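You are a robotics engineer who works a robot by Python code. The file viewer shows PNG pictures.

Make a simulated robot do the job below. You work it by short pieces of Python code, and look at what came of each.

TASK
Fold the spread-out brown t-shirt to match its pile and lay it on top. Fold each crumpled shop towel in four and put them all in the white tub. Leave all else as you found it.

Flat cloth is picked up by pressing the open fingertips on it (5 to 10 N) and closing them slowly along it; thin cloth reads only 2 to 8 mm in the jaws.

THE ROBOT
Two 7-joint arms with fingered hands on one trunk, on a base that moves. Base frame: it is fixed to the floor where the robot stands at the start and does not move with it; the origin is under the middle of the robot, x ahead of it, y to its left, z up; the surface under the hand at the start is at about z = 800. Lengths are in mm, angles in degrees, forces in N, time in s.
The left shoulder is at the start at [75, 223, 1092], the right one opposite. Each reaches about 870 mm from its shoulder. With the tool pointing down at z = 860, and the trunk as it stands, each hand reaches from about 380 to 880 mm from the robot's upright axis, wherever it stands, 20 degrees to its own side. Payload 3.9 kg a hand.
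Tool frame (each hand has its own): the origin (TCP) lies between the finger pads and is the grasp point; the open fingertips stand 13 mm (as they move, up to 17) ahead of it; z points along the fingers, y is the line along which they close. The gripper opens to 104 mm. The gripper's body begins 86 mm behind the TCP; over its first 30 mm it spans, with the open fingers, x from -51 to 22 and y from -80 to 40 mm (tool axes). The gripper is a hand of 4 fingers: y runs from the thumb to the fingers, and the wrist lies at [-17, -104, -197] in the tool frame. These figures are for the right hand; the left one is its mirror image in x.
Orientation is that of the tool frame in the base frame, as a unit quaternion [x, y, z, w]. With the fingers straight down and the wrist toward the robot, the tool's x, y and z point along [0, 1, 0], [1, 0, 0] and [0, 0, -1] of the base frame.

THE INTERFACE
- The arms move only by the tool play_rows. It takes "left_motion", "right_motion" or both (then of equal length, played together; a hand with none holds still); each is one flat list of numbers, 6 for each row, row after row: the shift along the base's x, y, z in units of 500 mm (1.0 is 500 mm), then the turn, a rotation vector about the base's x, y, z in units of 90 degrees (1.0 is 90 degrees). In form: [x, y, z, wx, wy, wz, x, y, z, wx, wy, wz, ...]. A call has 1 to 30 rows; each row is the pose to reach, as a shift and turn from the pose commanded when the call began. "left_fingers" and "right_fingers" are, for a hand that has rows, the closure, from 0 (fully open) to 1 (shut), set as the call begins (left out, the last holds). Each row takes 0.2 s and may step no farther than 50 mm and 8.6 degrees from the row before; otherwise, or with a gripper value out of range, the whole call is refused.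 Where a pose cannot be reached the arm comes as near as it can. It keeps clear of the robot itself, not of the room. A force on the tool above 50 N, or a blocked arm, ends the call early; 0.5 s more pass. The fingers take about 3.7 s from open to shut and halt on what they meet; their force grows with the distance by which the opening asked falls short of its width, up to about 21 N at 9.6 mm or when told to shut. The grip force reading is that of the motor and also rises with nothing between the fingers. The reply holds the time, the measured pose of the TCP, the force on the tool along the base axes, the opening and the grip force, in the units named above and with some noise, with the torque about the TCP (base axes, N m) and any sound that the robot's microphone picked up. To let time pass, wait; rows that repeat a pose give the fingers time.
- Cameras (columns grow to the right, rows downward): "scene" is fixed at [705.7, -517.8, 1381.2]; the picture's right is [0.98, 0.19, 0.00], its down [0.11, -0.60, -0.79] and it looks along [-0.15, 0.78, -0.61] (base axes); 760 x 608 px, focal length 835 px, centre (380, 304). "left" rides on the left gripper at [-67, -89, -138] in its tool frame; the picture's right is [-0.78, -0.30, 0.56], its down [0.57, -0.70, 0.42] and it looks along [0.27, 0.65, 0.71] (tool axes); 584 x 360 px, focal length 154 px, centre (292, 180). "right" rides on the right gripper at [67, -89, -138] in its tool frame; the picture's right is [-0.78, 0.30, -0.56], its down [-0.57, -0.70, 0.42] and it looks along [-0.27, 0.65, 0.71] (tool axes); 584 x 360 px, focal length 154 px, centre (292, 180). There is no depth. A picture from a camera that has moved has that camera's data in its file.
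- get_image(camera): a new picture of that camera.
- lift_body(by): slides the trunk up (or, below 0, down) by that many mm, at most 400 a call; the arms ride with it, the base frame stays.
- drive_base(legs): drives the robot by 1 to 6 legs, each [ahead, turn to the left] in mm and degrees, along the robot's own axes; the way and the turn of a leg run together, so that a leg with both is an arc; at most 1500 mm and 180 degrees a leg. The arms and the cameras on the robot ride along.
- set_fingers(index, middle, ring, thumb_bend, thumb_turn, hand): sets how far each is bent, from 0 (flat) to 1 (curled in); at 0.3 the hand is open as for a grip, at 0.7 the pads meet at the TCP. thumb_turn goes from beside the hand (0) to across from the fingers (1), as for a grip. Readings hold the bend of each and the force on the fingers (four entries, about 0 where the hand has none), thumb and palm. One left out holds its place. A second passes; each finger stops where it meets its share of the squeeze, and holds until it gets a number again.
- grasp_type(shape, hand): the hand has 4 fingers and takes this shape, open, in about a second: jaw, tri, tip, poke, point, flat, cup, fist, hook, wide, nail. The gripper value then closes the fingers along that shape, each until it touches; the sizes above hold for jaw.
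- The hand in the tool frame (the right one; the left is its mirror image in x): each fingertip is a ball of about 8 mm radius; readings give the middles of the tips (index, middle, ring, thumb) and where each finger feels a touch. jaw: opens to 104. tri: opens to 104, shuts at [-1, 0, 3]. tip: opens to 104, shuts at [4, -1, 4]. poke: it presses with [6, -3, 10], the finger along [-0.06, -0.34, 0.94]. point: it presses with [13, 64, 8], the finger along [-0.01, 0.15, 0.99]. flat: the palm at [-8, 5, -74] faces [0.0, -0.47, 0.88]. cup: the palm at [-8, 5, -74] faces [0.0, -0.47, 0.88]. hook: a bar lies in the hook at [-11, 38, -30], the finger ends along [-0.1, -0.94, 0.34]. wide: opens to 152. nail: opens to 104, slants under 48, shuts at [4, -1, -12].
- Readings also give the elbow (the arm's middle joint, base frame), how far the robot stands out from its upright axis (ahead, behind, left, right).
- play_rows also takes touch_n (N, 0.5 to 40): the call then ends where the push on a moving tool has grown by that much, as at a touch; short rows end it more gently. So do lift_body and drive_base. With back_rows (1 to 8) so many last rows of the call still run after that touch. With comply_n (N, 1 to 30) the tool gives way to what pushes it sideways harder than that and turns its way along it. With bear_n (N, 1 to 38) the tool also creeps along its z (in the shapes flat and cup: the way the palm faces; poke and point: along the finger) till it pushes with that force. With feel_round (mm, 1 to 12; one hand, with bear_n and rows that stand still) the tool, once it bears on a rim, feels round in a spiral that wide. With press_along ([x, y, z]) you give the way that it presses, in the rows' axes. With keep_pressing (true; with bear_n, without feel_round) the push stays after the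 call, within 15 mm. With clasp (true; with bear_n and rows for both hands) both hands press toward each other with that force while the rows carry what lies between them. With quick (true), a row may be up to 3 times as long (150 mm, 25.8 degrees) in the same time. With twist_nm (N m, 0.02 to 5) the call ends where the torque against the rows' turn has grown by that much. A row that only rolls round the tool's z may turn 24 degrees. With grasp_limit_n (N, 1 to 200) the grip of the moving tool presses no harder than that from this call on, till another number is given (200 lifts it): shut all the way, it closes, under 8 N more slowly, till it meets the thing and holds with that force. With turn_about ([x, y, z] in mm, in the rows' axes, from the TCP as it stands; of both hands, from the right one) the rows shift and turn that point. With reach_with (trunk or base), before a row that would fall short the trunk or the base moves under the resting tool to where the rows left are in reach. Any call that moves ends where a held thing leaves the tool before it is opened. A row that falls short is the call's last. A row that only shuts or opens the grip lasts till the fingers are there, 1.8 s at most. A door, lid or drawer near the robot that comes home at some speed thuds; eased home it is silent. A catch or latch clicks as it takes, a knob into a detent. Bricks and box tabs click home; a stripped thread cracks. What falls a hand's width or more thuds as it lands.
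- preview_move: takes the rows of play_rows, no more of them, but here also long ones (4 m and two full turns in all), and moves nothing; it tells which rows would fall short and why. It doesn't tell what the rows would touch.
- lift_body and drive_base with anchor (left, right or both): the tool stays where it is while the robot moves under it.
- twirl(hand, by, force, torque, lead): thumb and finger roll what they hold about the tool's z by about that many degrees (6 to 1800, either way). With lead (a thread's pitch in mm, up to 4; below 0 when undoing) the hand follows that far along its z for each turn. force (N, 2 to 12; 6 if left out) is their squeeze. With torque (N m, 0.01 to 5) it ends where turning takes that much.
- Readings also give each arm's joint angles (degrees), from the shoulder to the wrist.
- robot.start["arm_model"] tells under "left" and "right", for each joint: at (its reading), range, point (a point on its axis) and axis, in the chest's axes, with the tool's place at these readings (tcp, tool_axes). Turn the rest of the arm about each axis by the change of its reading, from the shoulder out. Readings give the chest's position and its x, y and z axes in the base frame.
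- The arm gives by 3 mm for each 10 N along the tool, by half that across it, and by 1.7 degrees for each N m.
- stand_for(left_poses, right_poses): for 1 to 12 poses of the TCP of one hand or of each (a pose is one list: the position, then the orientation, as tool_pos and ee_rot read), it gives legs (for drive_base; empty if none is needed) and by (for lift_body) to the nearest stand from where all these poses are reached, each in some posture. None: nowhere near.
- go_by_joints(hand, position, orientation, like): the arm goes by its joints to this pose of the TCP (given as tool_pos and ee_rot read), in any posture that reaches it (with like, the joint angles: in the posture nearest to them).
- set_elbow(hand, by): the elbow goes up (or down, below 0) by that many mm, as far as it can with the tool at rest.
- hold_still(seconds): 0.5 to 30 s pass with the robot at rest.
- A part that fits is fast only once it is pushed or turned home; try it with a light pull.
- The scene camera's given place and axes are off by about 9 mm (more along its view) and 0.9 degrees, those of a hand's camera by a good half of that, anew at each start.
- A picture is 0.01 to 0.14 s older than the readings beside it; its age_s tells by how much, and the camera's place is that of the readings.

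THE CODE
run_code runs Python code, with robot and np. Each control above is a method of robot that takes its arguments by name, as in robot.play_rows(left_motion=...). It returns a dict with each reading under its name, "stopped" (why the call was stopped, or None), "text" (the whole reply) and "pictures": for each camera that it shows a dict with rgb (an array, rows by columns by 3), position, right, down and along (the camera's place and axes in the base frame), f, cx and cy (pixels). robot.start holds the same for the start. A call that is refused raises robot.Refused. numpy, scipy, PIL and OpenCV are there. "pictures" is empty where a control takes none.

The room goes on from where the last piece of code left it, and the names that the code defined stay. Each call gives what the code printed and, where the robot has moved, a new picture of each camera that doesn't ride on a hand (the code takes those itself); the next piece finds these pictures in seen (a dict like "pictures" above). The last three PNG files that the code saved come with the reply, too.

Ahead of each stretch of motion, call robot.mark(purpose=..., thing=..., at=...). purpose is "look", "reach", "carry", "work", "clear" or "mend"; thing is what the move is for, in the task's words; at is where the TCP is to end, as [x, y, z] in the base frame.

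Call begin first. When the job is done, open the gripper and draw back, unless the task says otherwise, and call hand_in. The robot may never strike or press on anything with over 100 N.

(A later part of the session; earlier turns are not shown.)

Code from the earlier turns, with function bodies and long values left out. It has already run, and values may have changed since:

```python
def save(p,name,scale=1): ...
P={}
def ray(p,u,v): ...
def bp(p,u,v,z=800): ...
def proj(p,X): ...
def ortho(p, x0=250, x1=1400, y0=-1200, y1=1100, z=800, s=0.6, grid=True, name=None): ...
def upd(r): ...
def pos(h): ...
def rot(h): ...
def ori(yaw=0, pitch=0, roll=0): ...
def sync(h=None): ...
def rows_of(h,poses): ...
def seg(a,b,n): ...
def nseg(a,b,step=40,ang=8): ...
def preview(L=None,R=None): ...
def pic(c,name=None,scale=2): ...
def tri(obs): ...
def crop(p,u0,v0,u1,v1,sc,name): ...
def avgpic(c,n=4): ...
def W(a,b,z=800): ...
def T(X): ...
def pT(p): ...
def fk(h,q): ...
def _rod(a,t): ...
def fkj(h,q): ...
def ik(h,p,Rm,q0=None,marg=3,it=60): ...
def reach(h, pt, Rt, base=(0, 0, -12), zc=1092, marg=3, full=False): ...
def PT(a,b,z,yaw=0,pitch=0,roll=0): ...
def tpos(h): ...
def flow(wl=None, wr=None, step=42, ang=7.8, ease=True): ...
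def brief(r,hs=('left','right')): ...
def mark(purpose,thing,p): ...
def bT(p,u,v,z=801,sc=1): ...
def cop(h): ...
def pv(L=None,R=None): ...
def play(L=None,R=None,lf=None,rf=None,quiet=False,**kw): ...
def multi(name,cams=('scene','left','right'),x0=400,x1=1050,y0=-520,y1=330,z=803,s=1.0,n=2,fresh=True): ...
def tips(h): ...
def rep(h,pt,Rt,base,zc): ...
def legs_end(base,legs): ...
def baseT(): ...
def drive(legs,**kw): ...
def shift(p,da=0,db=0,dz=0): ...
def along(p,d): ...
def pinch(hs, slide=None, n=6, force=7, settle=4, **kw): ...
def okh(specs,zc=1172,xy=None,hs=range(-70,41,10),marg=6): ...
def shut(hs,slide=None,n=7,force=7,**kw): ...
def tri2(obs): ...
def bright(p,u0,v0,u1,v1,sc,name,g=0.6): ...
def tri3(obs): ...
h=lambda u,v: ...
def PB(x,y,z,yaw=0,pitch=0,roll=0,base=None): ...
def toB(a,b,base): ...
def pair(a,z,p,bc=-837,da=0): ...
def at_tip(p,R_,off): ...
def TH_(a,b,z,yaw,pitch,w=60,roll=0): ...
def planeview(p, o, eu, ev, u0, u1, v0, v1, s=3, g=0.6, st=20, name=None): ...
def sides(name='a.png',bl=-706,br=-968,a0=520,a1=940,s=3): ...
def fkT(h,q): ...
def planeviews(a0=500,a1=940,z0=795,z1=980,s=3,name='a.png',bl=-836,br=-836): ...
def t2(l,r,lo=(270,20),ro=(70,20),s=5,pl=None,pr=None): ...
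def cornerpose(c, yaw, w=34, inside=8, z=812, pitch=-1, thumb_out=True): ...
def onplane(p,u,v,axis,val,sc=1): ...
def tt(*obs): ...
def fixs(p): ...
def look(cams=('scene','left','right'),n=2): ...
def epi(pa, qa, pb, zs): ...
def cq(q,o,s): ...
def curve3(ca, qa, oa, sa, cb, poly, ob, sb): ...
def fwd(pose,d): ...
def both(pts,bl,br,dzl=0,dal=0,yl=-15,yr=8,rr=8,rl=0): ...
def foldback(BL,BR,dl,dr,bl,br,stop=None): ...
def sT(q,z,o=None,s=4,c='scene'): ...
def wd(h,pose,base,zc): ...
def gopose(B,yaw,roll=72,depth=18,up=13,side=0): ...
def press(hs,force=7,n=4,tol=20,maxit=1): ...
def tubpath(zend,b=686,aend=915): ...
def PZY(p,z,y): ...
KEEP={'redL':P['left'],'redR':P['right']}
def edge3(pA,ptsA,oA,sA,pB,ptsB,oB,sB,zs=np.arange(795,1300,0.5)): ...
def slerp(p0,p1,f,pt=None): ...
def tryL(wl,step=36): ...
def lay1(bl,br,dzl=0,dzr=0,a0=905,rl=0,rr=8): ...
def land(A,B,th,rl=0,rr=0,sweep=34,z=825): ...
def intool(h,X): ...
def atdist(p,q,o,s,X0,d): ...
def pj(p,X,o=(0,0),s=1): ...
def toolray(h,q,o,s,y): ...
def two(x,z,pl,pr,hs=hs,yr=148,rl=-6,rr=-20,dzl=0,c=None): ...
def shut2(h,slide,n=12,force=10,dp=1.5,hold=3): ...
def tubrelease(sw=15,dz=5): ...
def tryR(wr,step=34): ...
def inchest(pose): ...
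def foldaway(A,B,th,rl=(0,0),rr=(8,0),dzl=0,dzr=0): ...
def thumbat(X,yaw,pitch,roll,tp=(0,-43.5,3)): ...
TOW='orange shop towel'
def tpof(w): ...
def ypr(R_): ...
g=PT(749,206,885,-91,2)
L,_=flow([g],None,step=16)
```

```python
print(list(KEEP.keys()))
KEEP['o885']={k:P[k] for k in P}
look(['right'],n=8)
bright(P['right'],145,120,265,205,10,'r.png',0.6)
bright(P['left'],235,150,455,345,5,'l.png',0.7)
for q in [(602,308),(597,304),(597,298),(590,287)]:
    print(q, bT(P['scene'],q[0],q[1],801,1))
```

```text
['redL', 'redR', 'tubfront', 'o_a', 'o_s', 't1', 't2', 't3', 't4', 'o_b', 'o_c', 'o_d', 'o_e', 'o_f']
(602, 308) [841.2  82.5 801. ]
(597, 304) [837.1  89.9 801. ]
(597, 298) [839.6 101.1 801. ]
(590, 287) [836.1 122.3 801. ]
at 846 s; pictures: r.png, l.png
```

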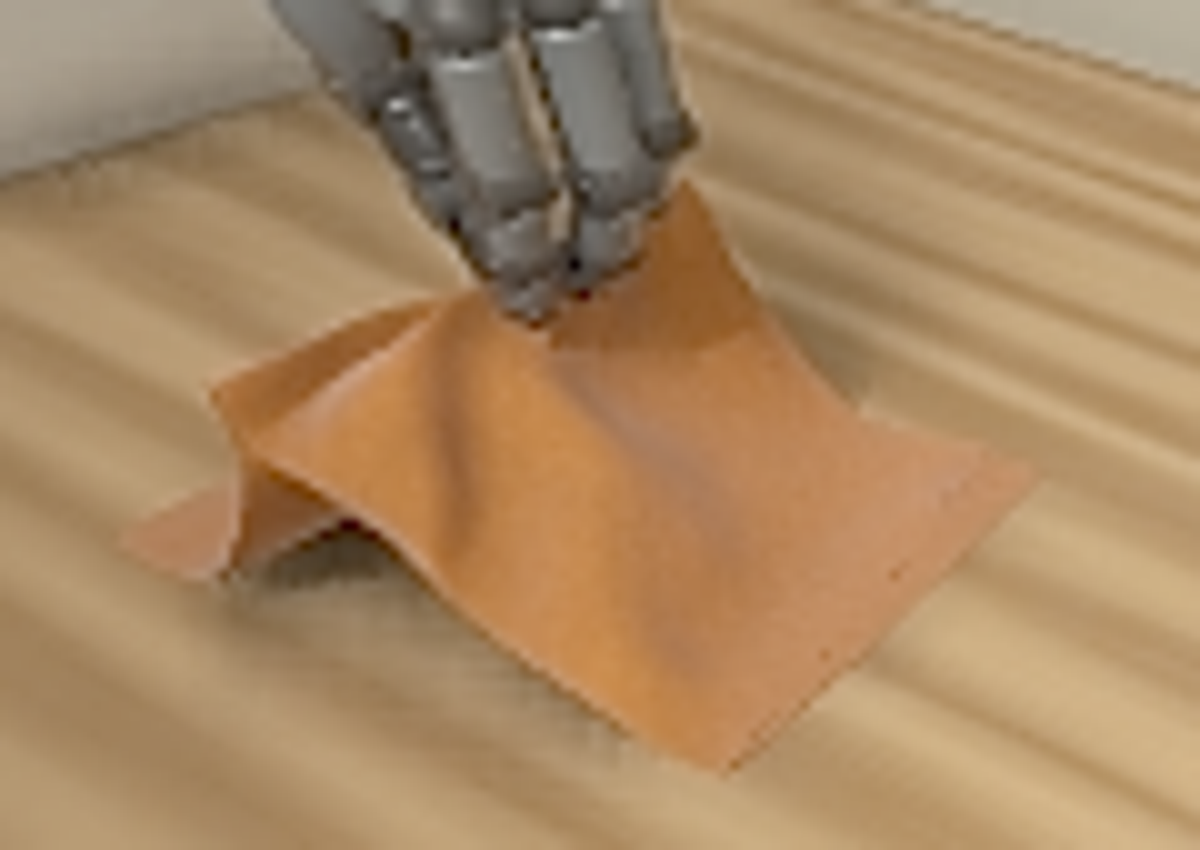

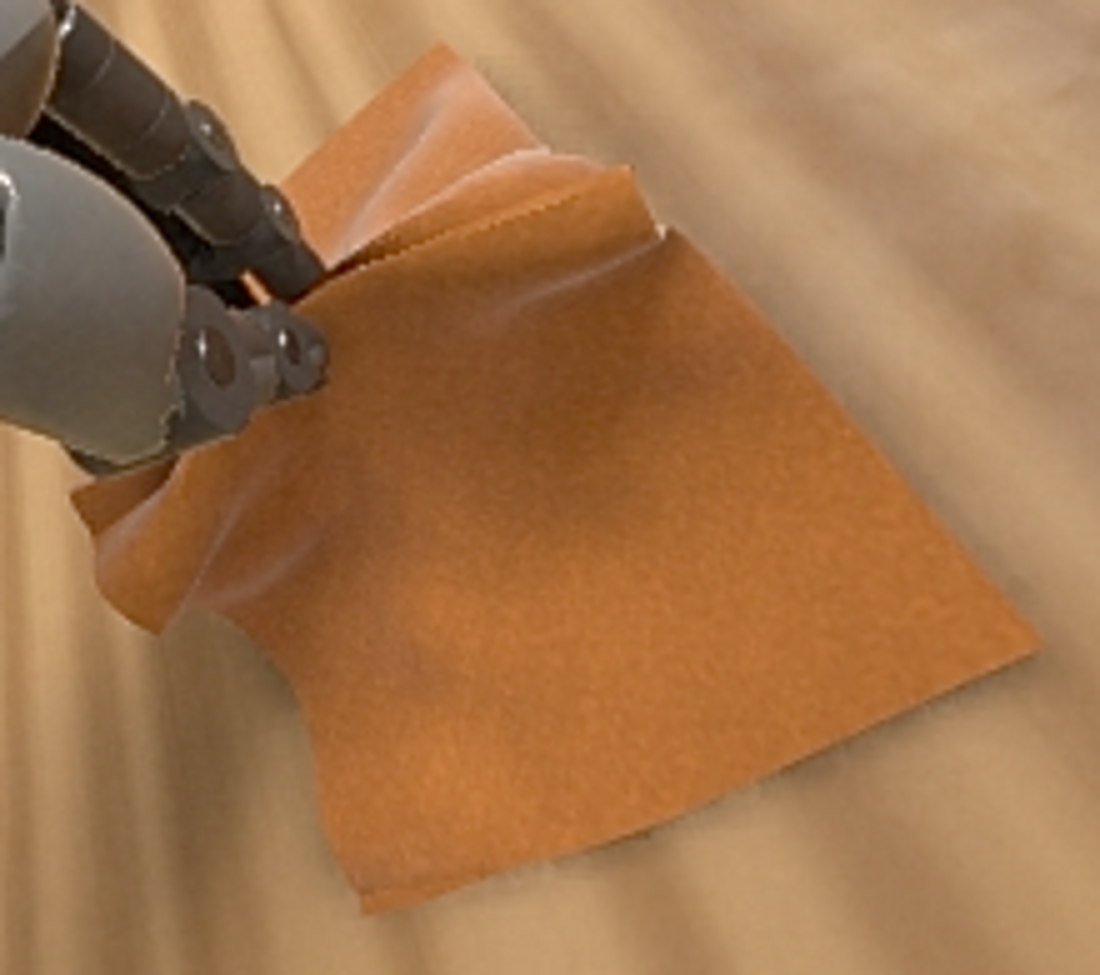

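```python
g=PT(749,208,940,-90,2)
mark('carry',TOW,g)
L,_=flow([g],None,step=18)
if pv(L,None): r=play(L,None)
look(['scene','left','right'],n=4)
bright(P['scene'],420,120,620,320,5,'s.png',0.8)
bright(P['left'],225,130,425,330,5,'l.png',0.8)
bright(P['right'],145,100,265,200,9,'r.png',0.6)
```

```text
every row is in reach
t=846.8 stopped=None
  left: T=[749.1 207.6 939.4] F=[0.1, -0.1, -0.6] w=0.0 gf=20.9 ff=[0.0, 0.0, 0.0, 0.0, 0.0, 0.0] elbowT=[ 531.  580. 1153.]
at 847 s; pictures: scene, s.png, l.png, r.png
```

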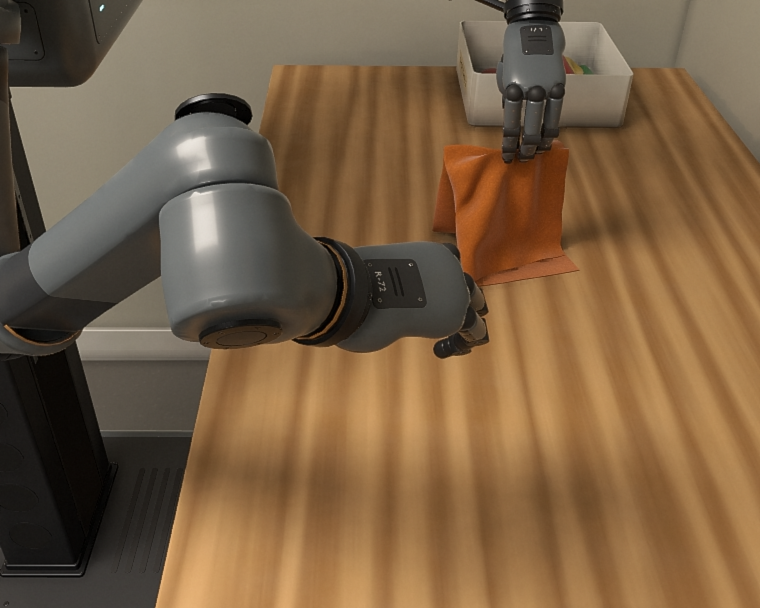

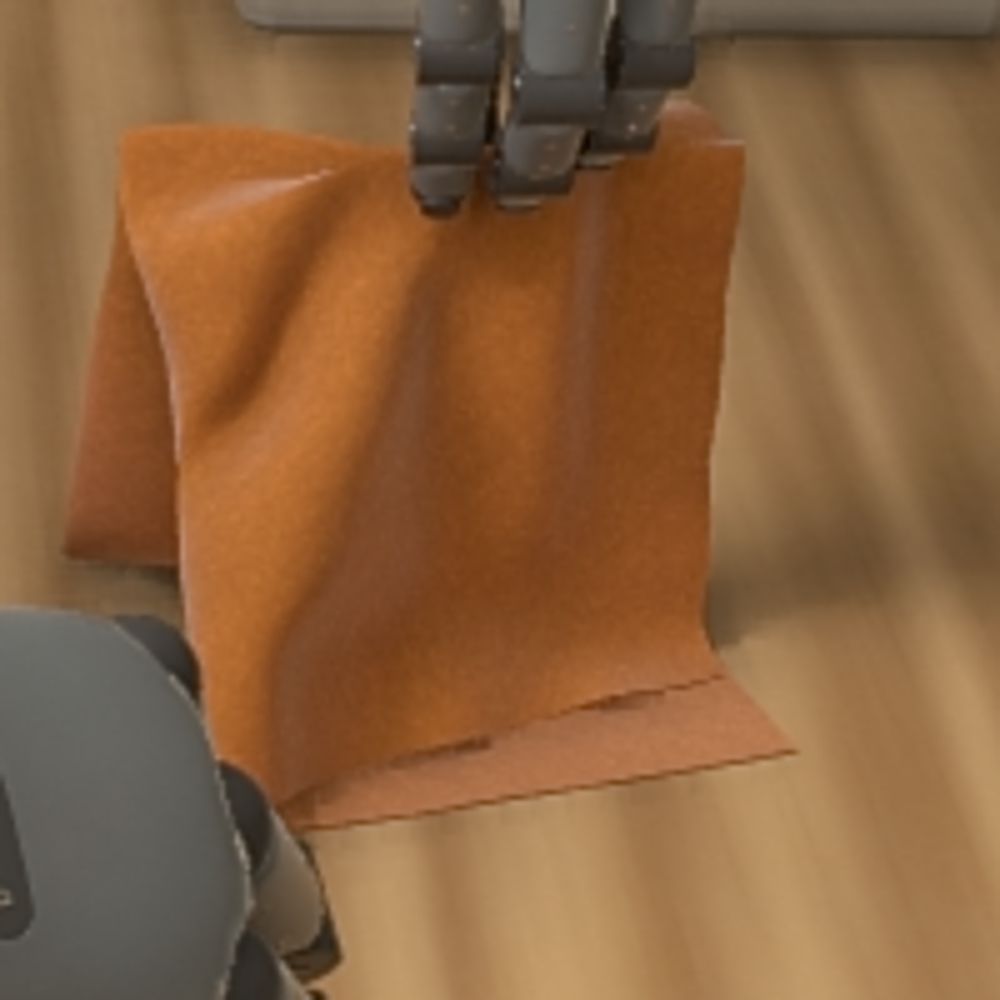

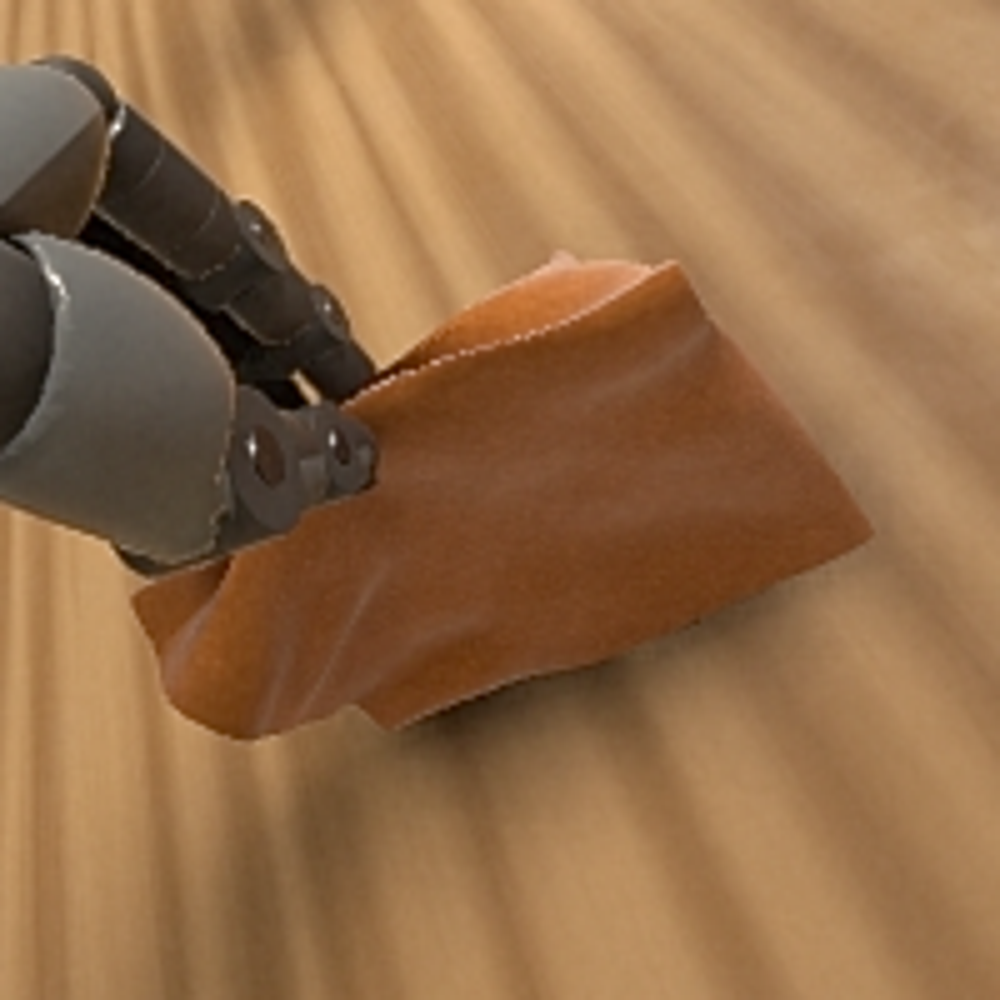

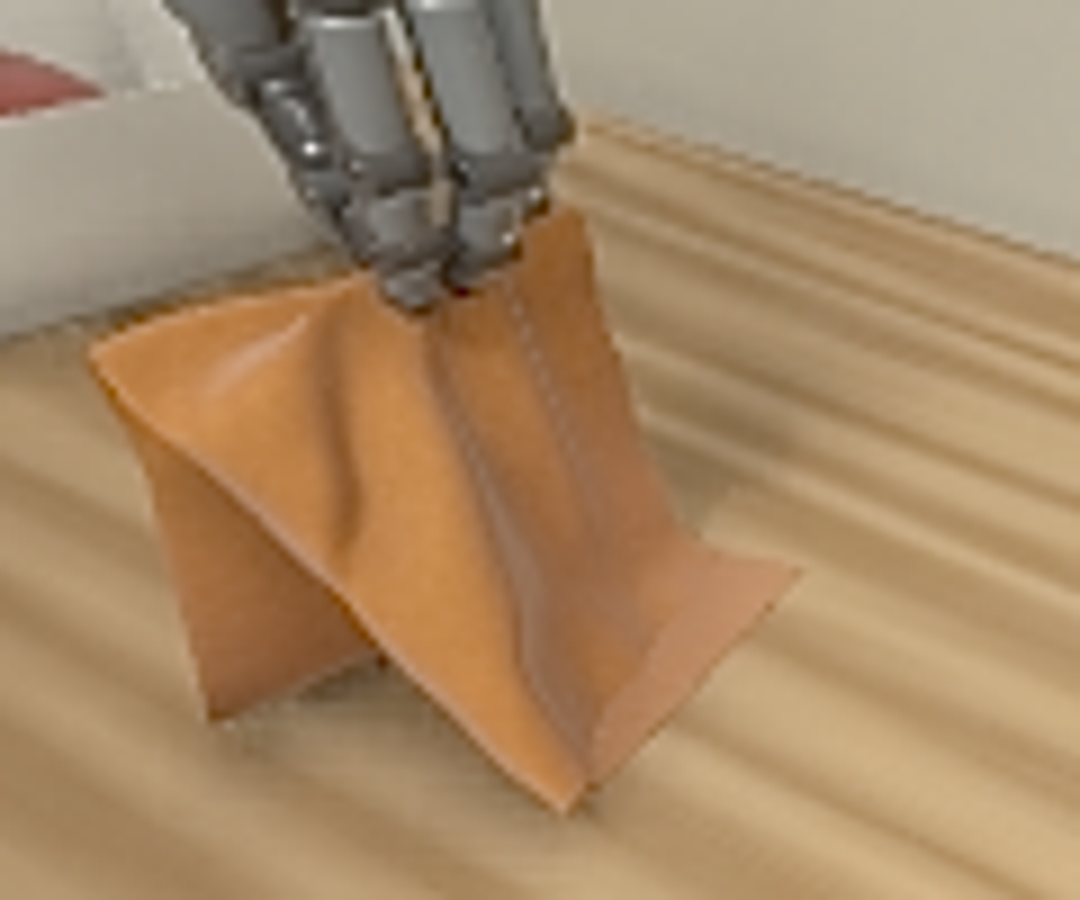

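```python
KEEP['o940']={k:P[k] for k in P}
wl=[PT(748,212,975,-88,2),PT(747,225,1005,-82,2)]
mark('carry',TOW,wl[-1])
L,_=flow(wl,None,step=18,ang=5)
if pv(L,None): r=play(L,None)
look(['scene','left','right'],n=4)
bright(P['scene'],420,70,620,290,5,'s.png',0.8)
bright(P['left'],225,130,425,330,5,'l.png',0.8)
bright(P['right'],135,70,255,190,8,'r.png',0.6)
```

```text
every row is in reach
t=848.4 stopped=None
  left: T=[ 747.   224.3 1004.9] F=[0.3, 0.3, -0.9] w=0.0 gf=20.9 ff=[0.0, 0.0, 0.0, 0.1, 0.1, 0.0] elbowT=[ 523.  608. 1183.]
at 850 s; pictures: scene, s.png, l.png, r.png
```

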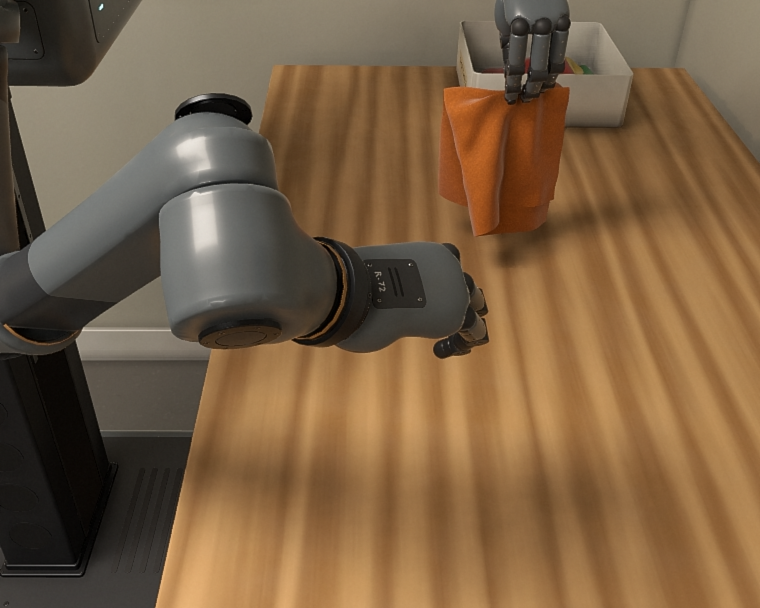

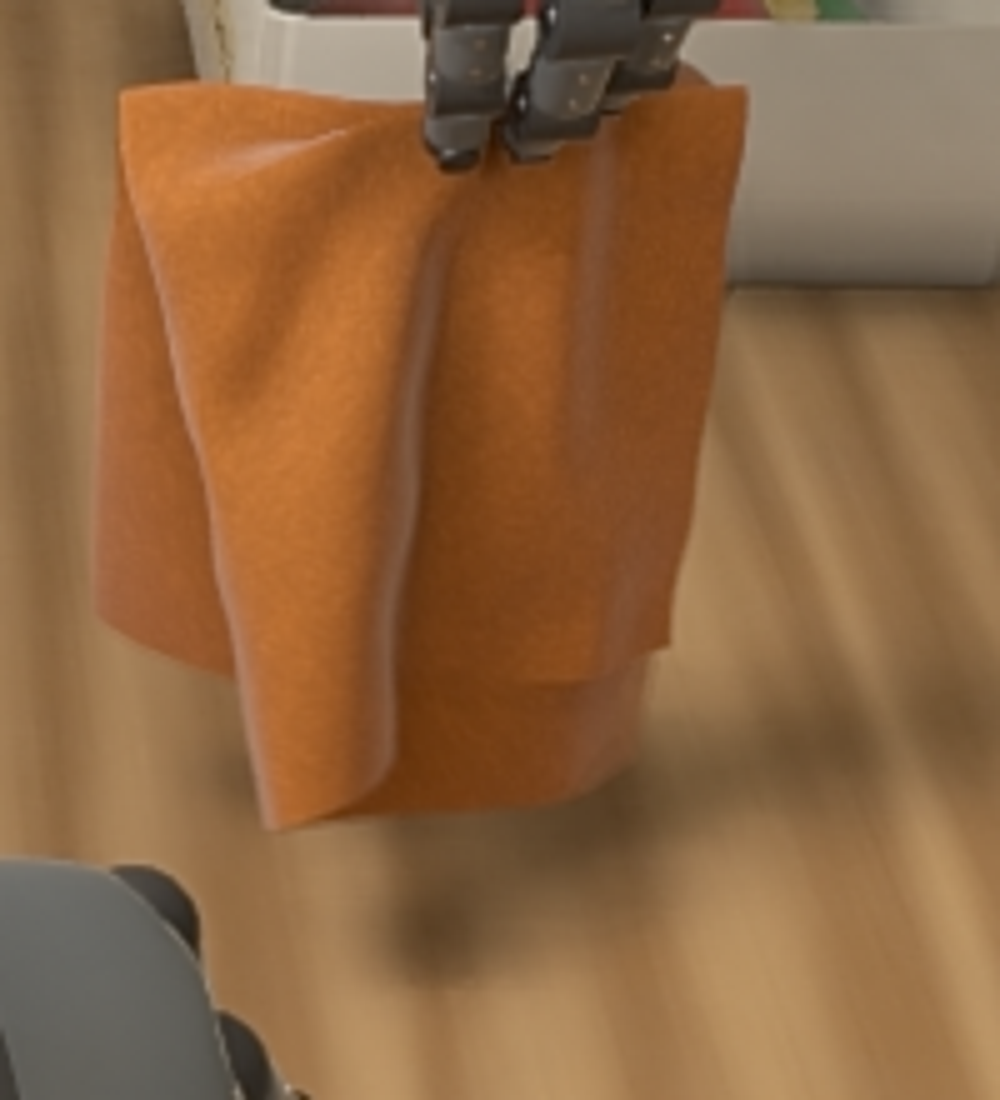

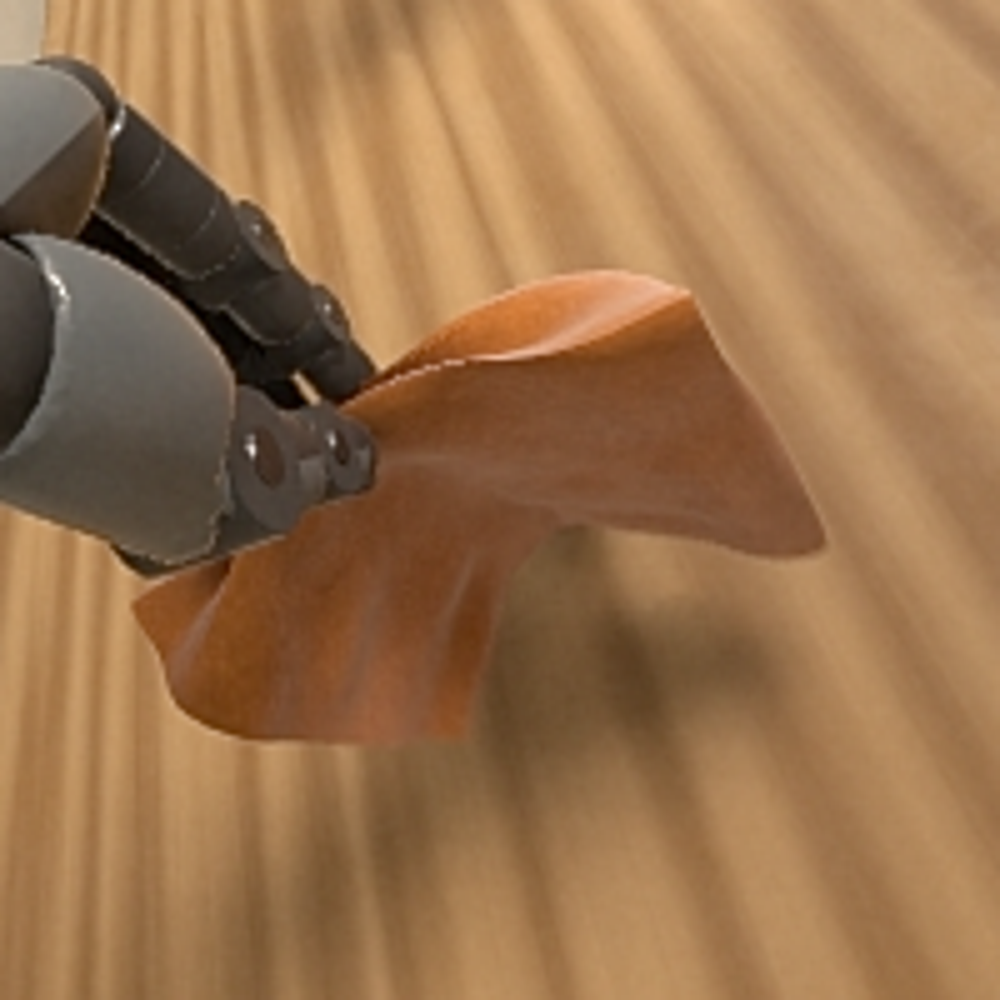

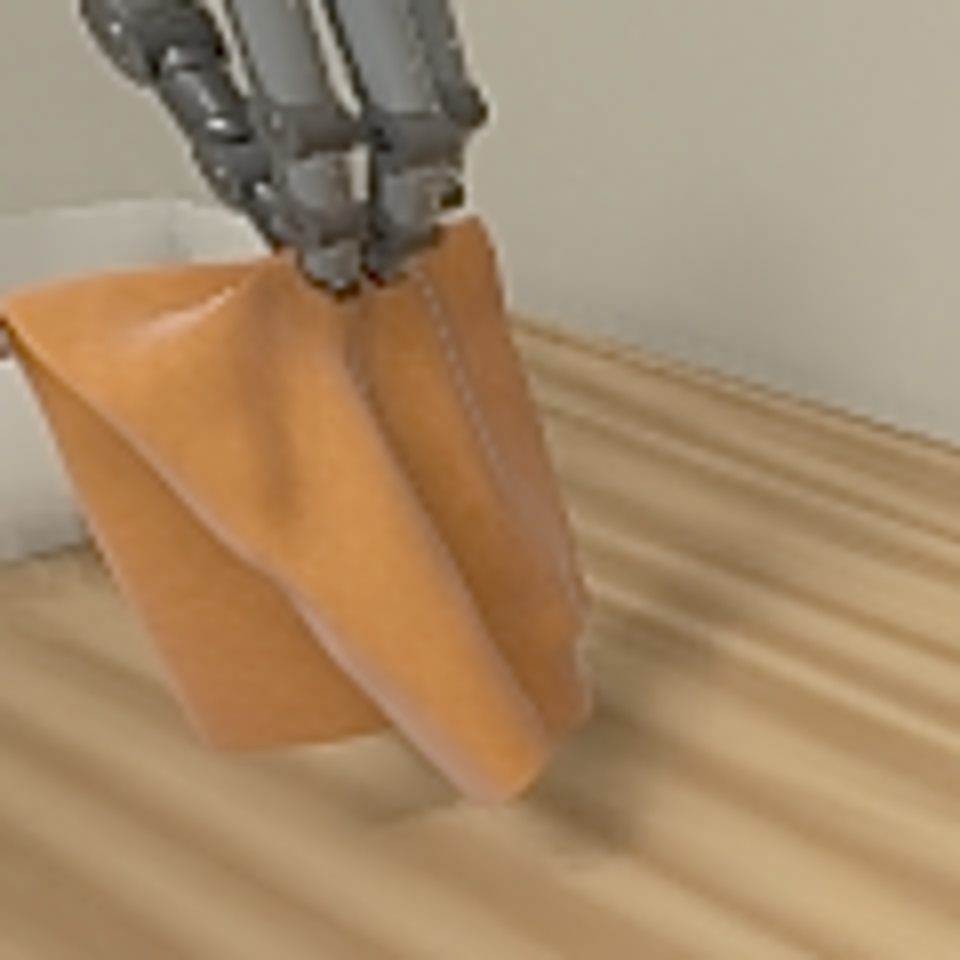

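```python
KEEP['o1005']={k:P[k] for k in P}
import time
from PIL import Image
ims=[KEEP['o1005']['scene']['rgb'][70:260,425:585]]
for i in range(2):
    time.sleep(1.2)
    look(['scene'],n=3); ims.append(P['scene']['rgb'][70:260,425:585])
im=np.concatenate(ims,1).astype(float)
im=(255*(im/255)**0.7).astype(np.uint8)
Image.fromarray(im).resize((im.shape[1]*3,im.shape[0]*3),Image.BICUBIC).save('s.png')
look(['right'],n=4)
bright(P['right'],115,70,245,190,8,'r.png',0.7)
```

```text
at 851 s; pictures: s.png, r.png
```

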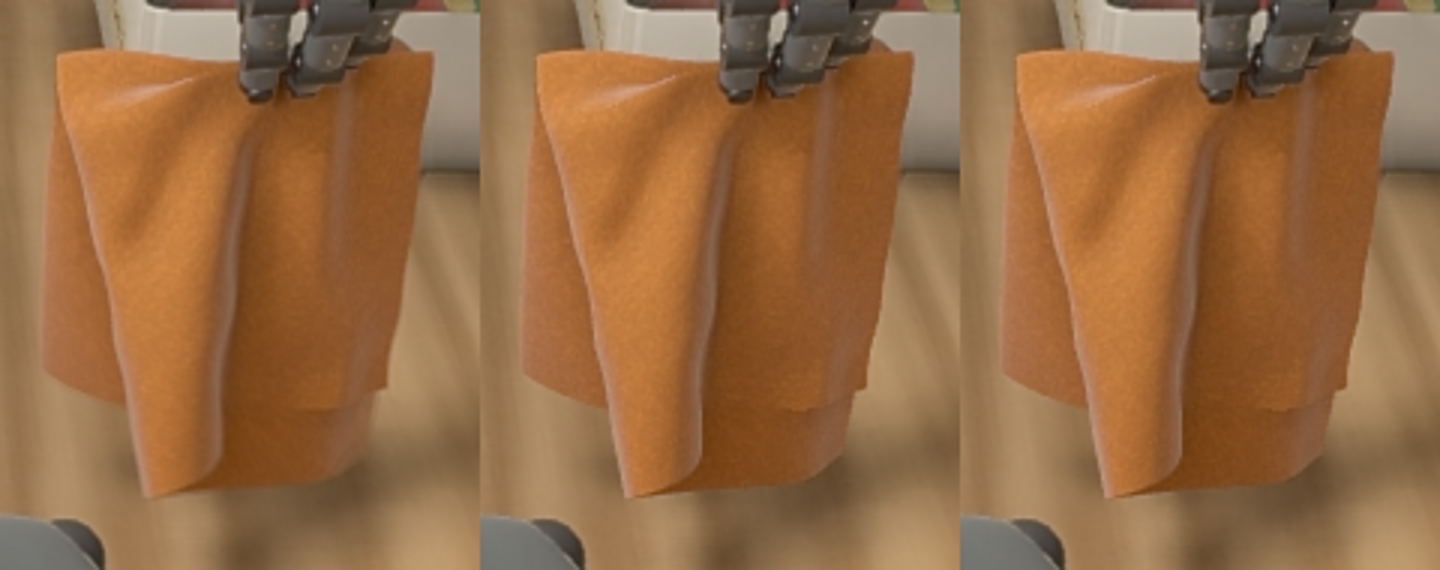

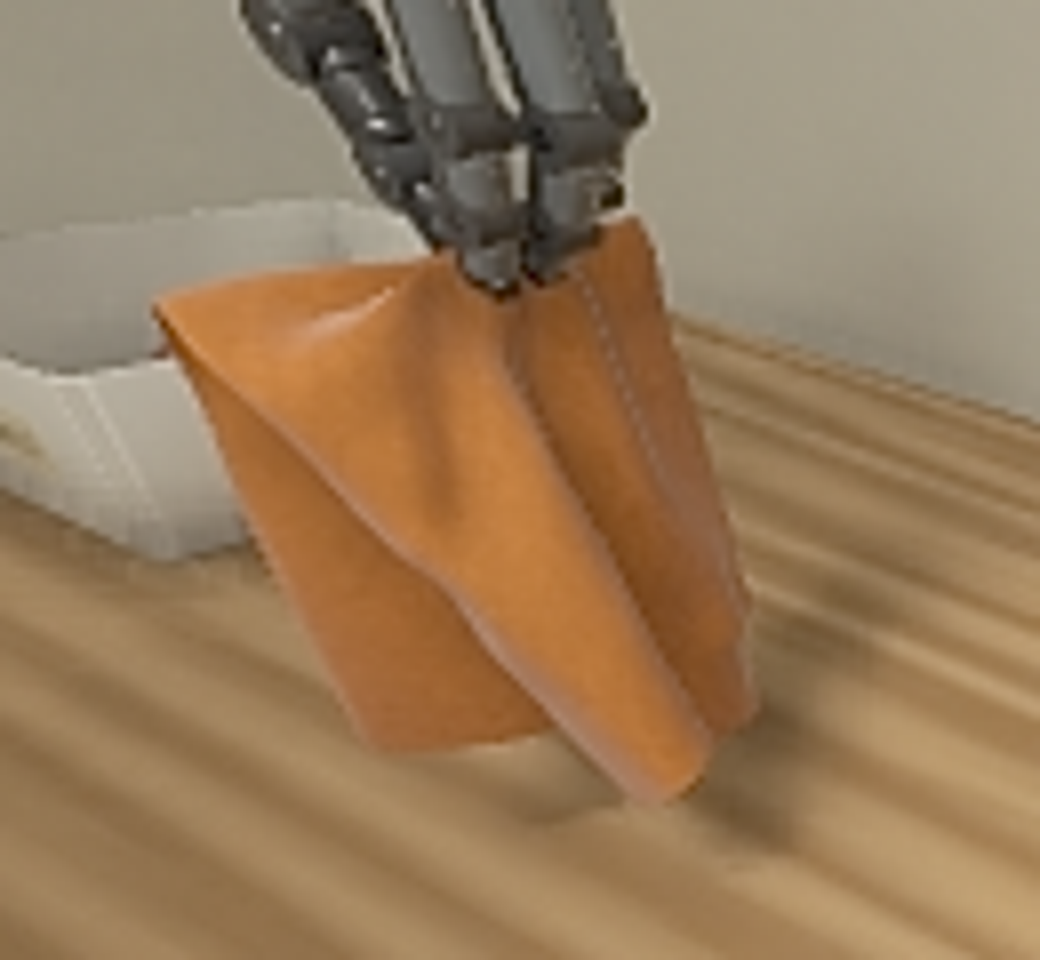

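```python
sc=KEEP['o1005']['scene']
for nm,q1,q2 in [('ridge near',(122,92),(155,302)),('ridge far',(746,88),(640,218)),('R near bot',(272,828),(645,802)),('L near bot',(97,612),(372,750)),('R inner far',(635,765),(752,712)),('R outer far',(668,645),(745,635))]:
    print(nm, tt((sc,q1,(420,70),5),('right',q2,(115,70),8)))
print(tpos('left'),tips('left'))
```

```text
ridge near (array([666., 234., 998.]), [[0.1, 0.2], [-0.2, -0.1]])
ridge far (array([808., 239., 996.]), [[-0.0, 0.1], [-0.0, -0.0]])
R near bot (array([703., 170., 843.]), [[-0.1, 0.2], [-0.0, -0.1]])
L near bot (array([667., 249., 855.]), [[-0.1, 1.0], [-0.3, -0.4]])
R inner far (array([808., 257., 798.]), [[-1.0, 4.5], [-0.7, -1.6]])
R outer far (array([811., 252., 837.]), [[-0.6, 4.5], [-0.8, -1.6]])
[ 747.   224.3 1004.9] [[ 742.  216. 1000.]
 [ 758.  221.  999.]
 [ 776.  230. 1006.]
 [ 745.  234. 1002.]]
at 851 s; pictures: none, as the robot has not moved
```

```python
wl=[PT(744,262,1032,-66,3),PT(732,370,1044,-42,5)]
mark('carry',TOW,PT(920,678,864,0,3))
L,_=flow(wl,None,step=22,ang=5)
if pv(L,None): r=play(L,None)
look(['scene','left','right'],n=4)
bright(P['scene'],400,0,620,200,5,'s.png',0.8)
bright(P['left'],225,130,425,330,5,'l.png',0.8)
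bright(P['right'],70,30,220,170,7,'r.png',0.7)
```

```text
every row is in reach
t=853.2 stopped=None
  left: T=[ 731.7  369.2 1043.2] F=[-0.4, 0.0, -0.5] w=0.0 gf=20.9 ff=[0.1, 0.0, 0.1, 0.0, 0.0, 0.0] elbowT=[ 406.  712. 1236.]
at 855 s; pictures: scene, s.png, l.png, r.png
```

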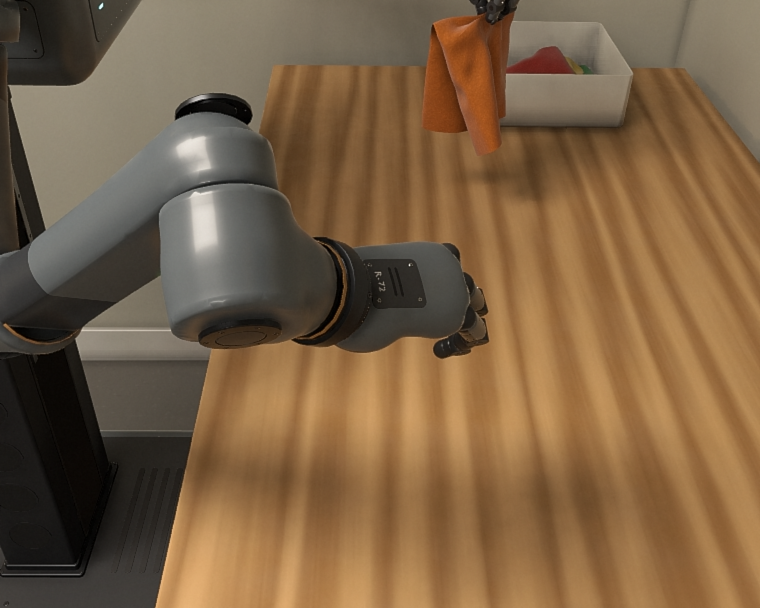

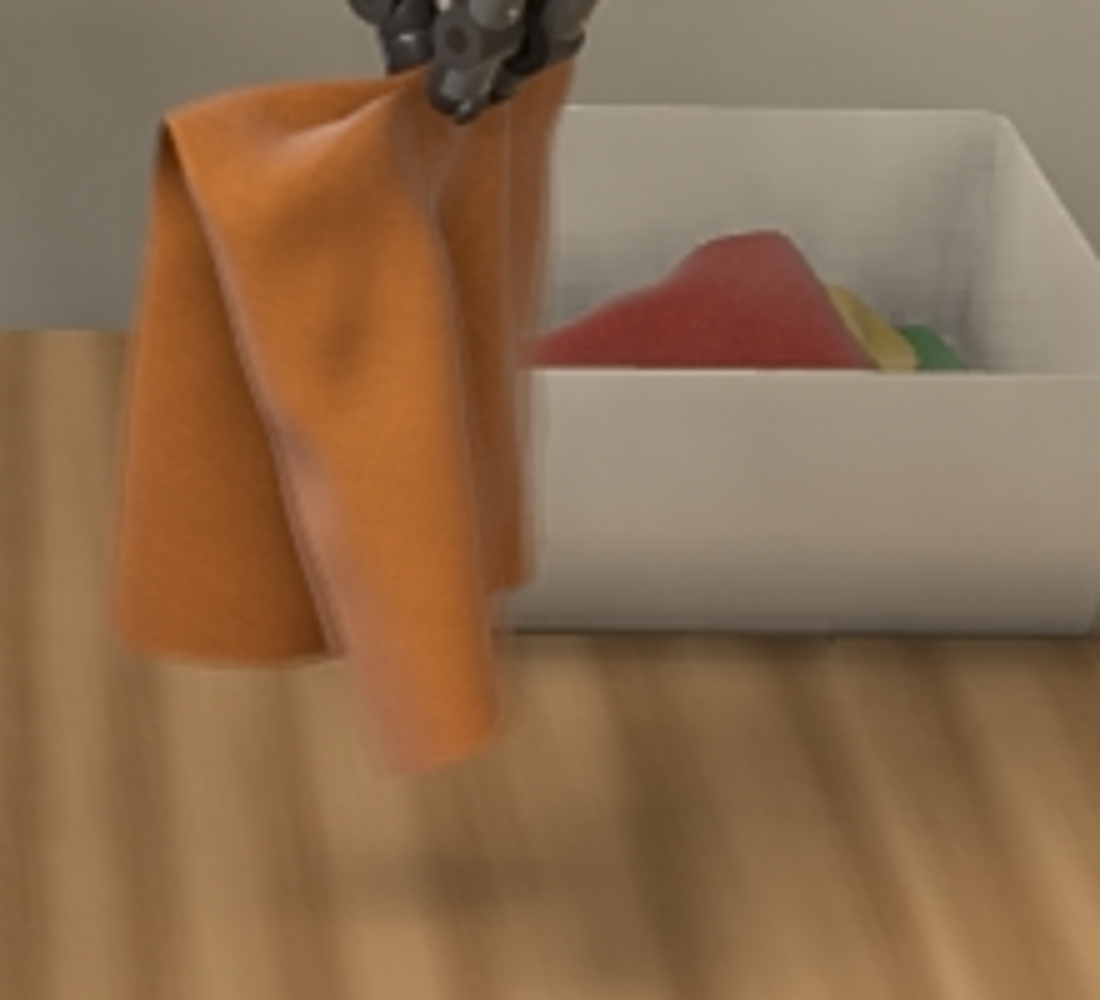

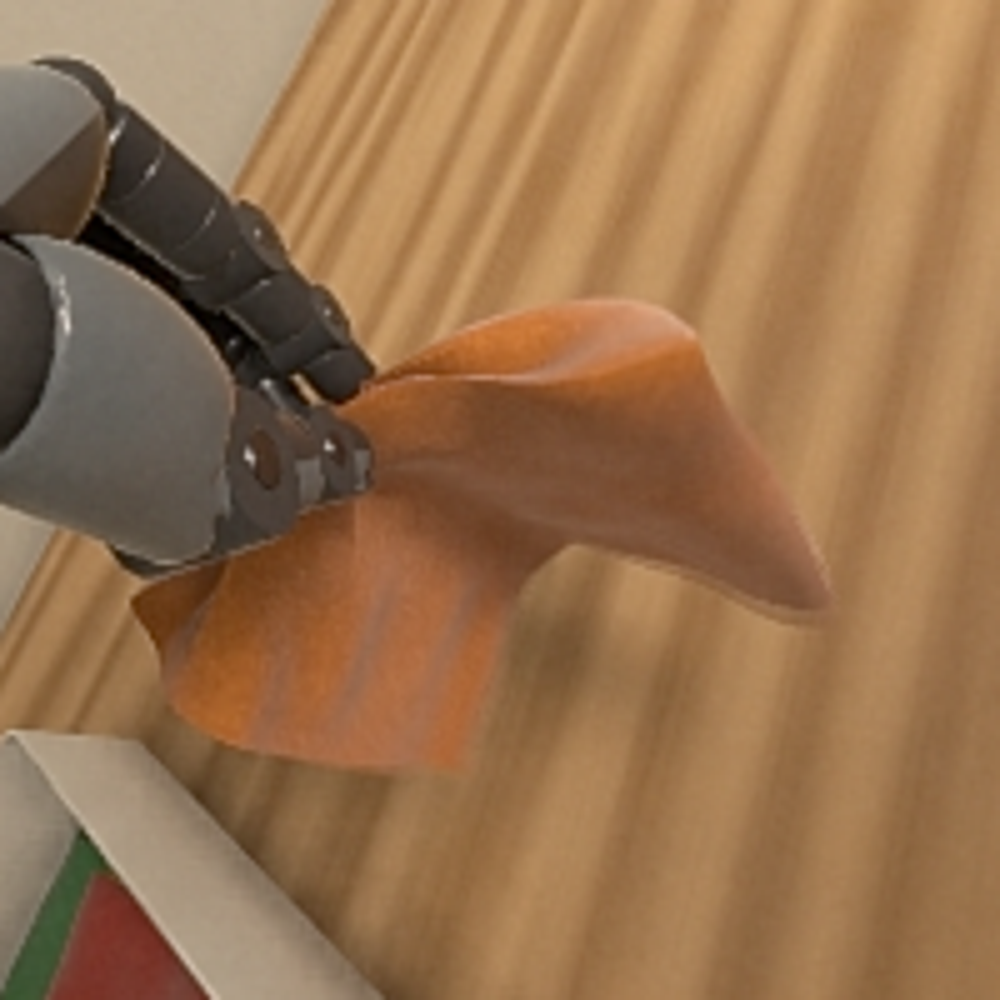

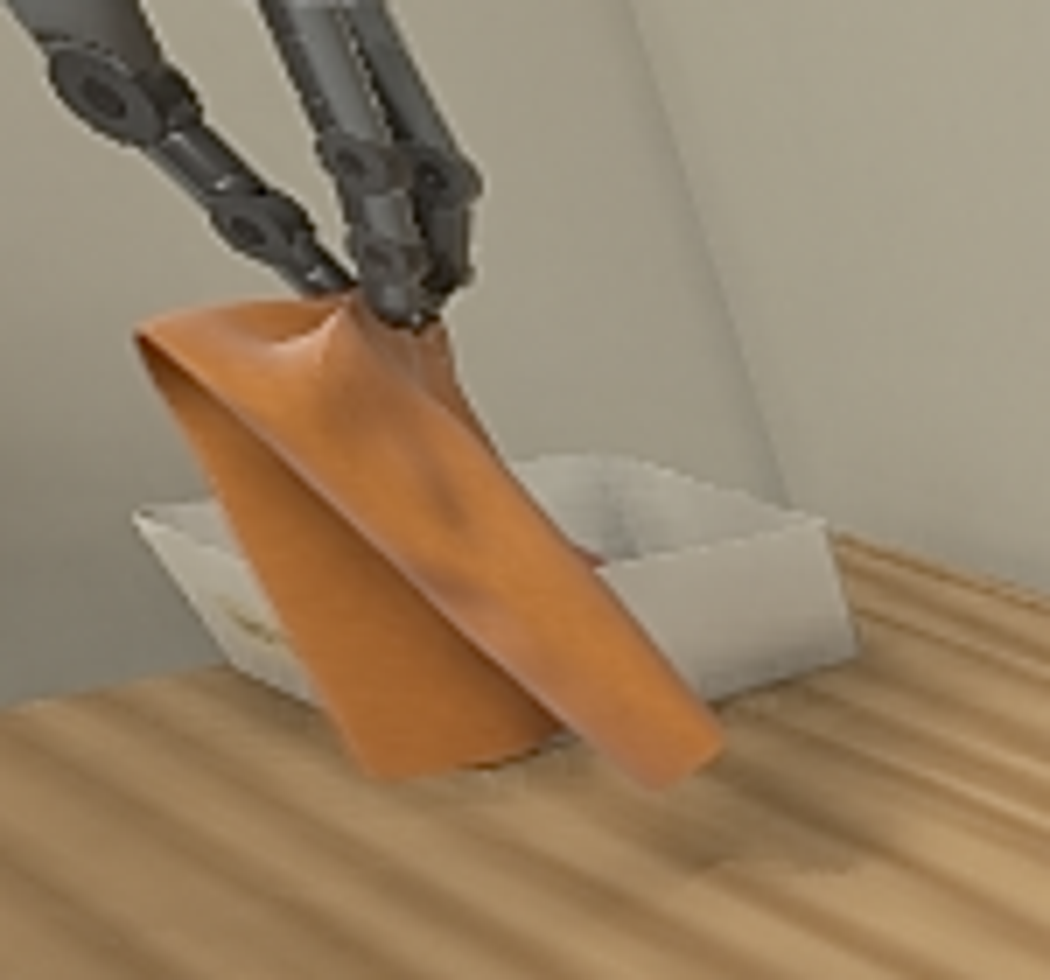

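```python
wl=[PT(695,530,1044,-14,7),PT(672,680,1026,0,8)]
L,_=flow(wl,None,step=28,ang=5)
if pv(L,None): r=play(L,None)
time.sleep(0.6)
look(['scene','left','right'],n=3)
bright(P['scene'],370,0,650,150,4,'s.png',0.8)
bright(P['left'],175,90,455,360,4,'l.png',0.8)
bright(P['right'],40,30,220,170,6,'r.png',0.7)
```

```text
every row is in reach
t=860.3 stopped=None
  left: T=[ 671.8  678.7 1025.3] F=[0.0, -0.2, -0.4] w=0.0 gf=20.7 ff=[0.0, 0.1, 0.0, 0.0, 0.1, 0.1] elbowT=[ 238.  692. 1383.]
at 862 s; pictures: scene, s.png, l.png, r.png
```

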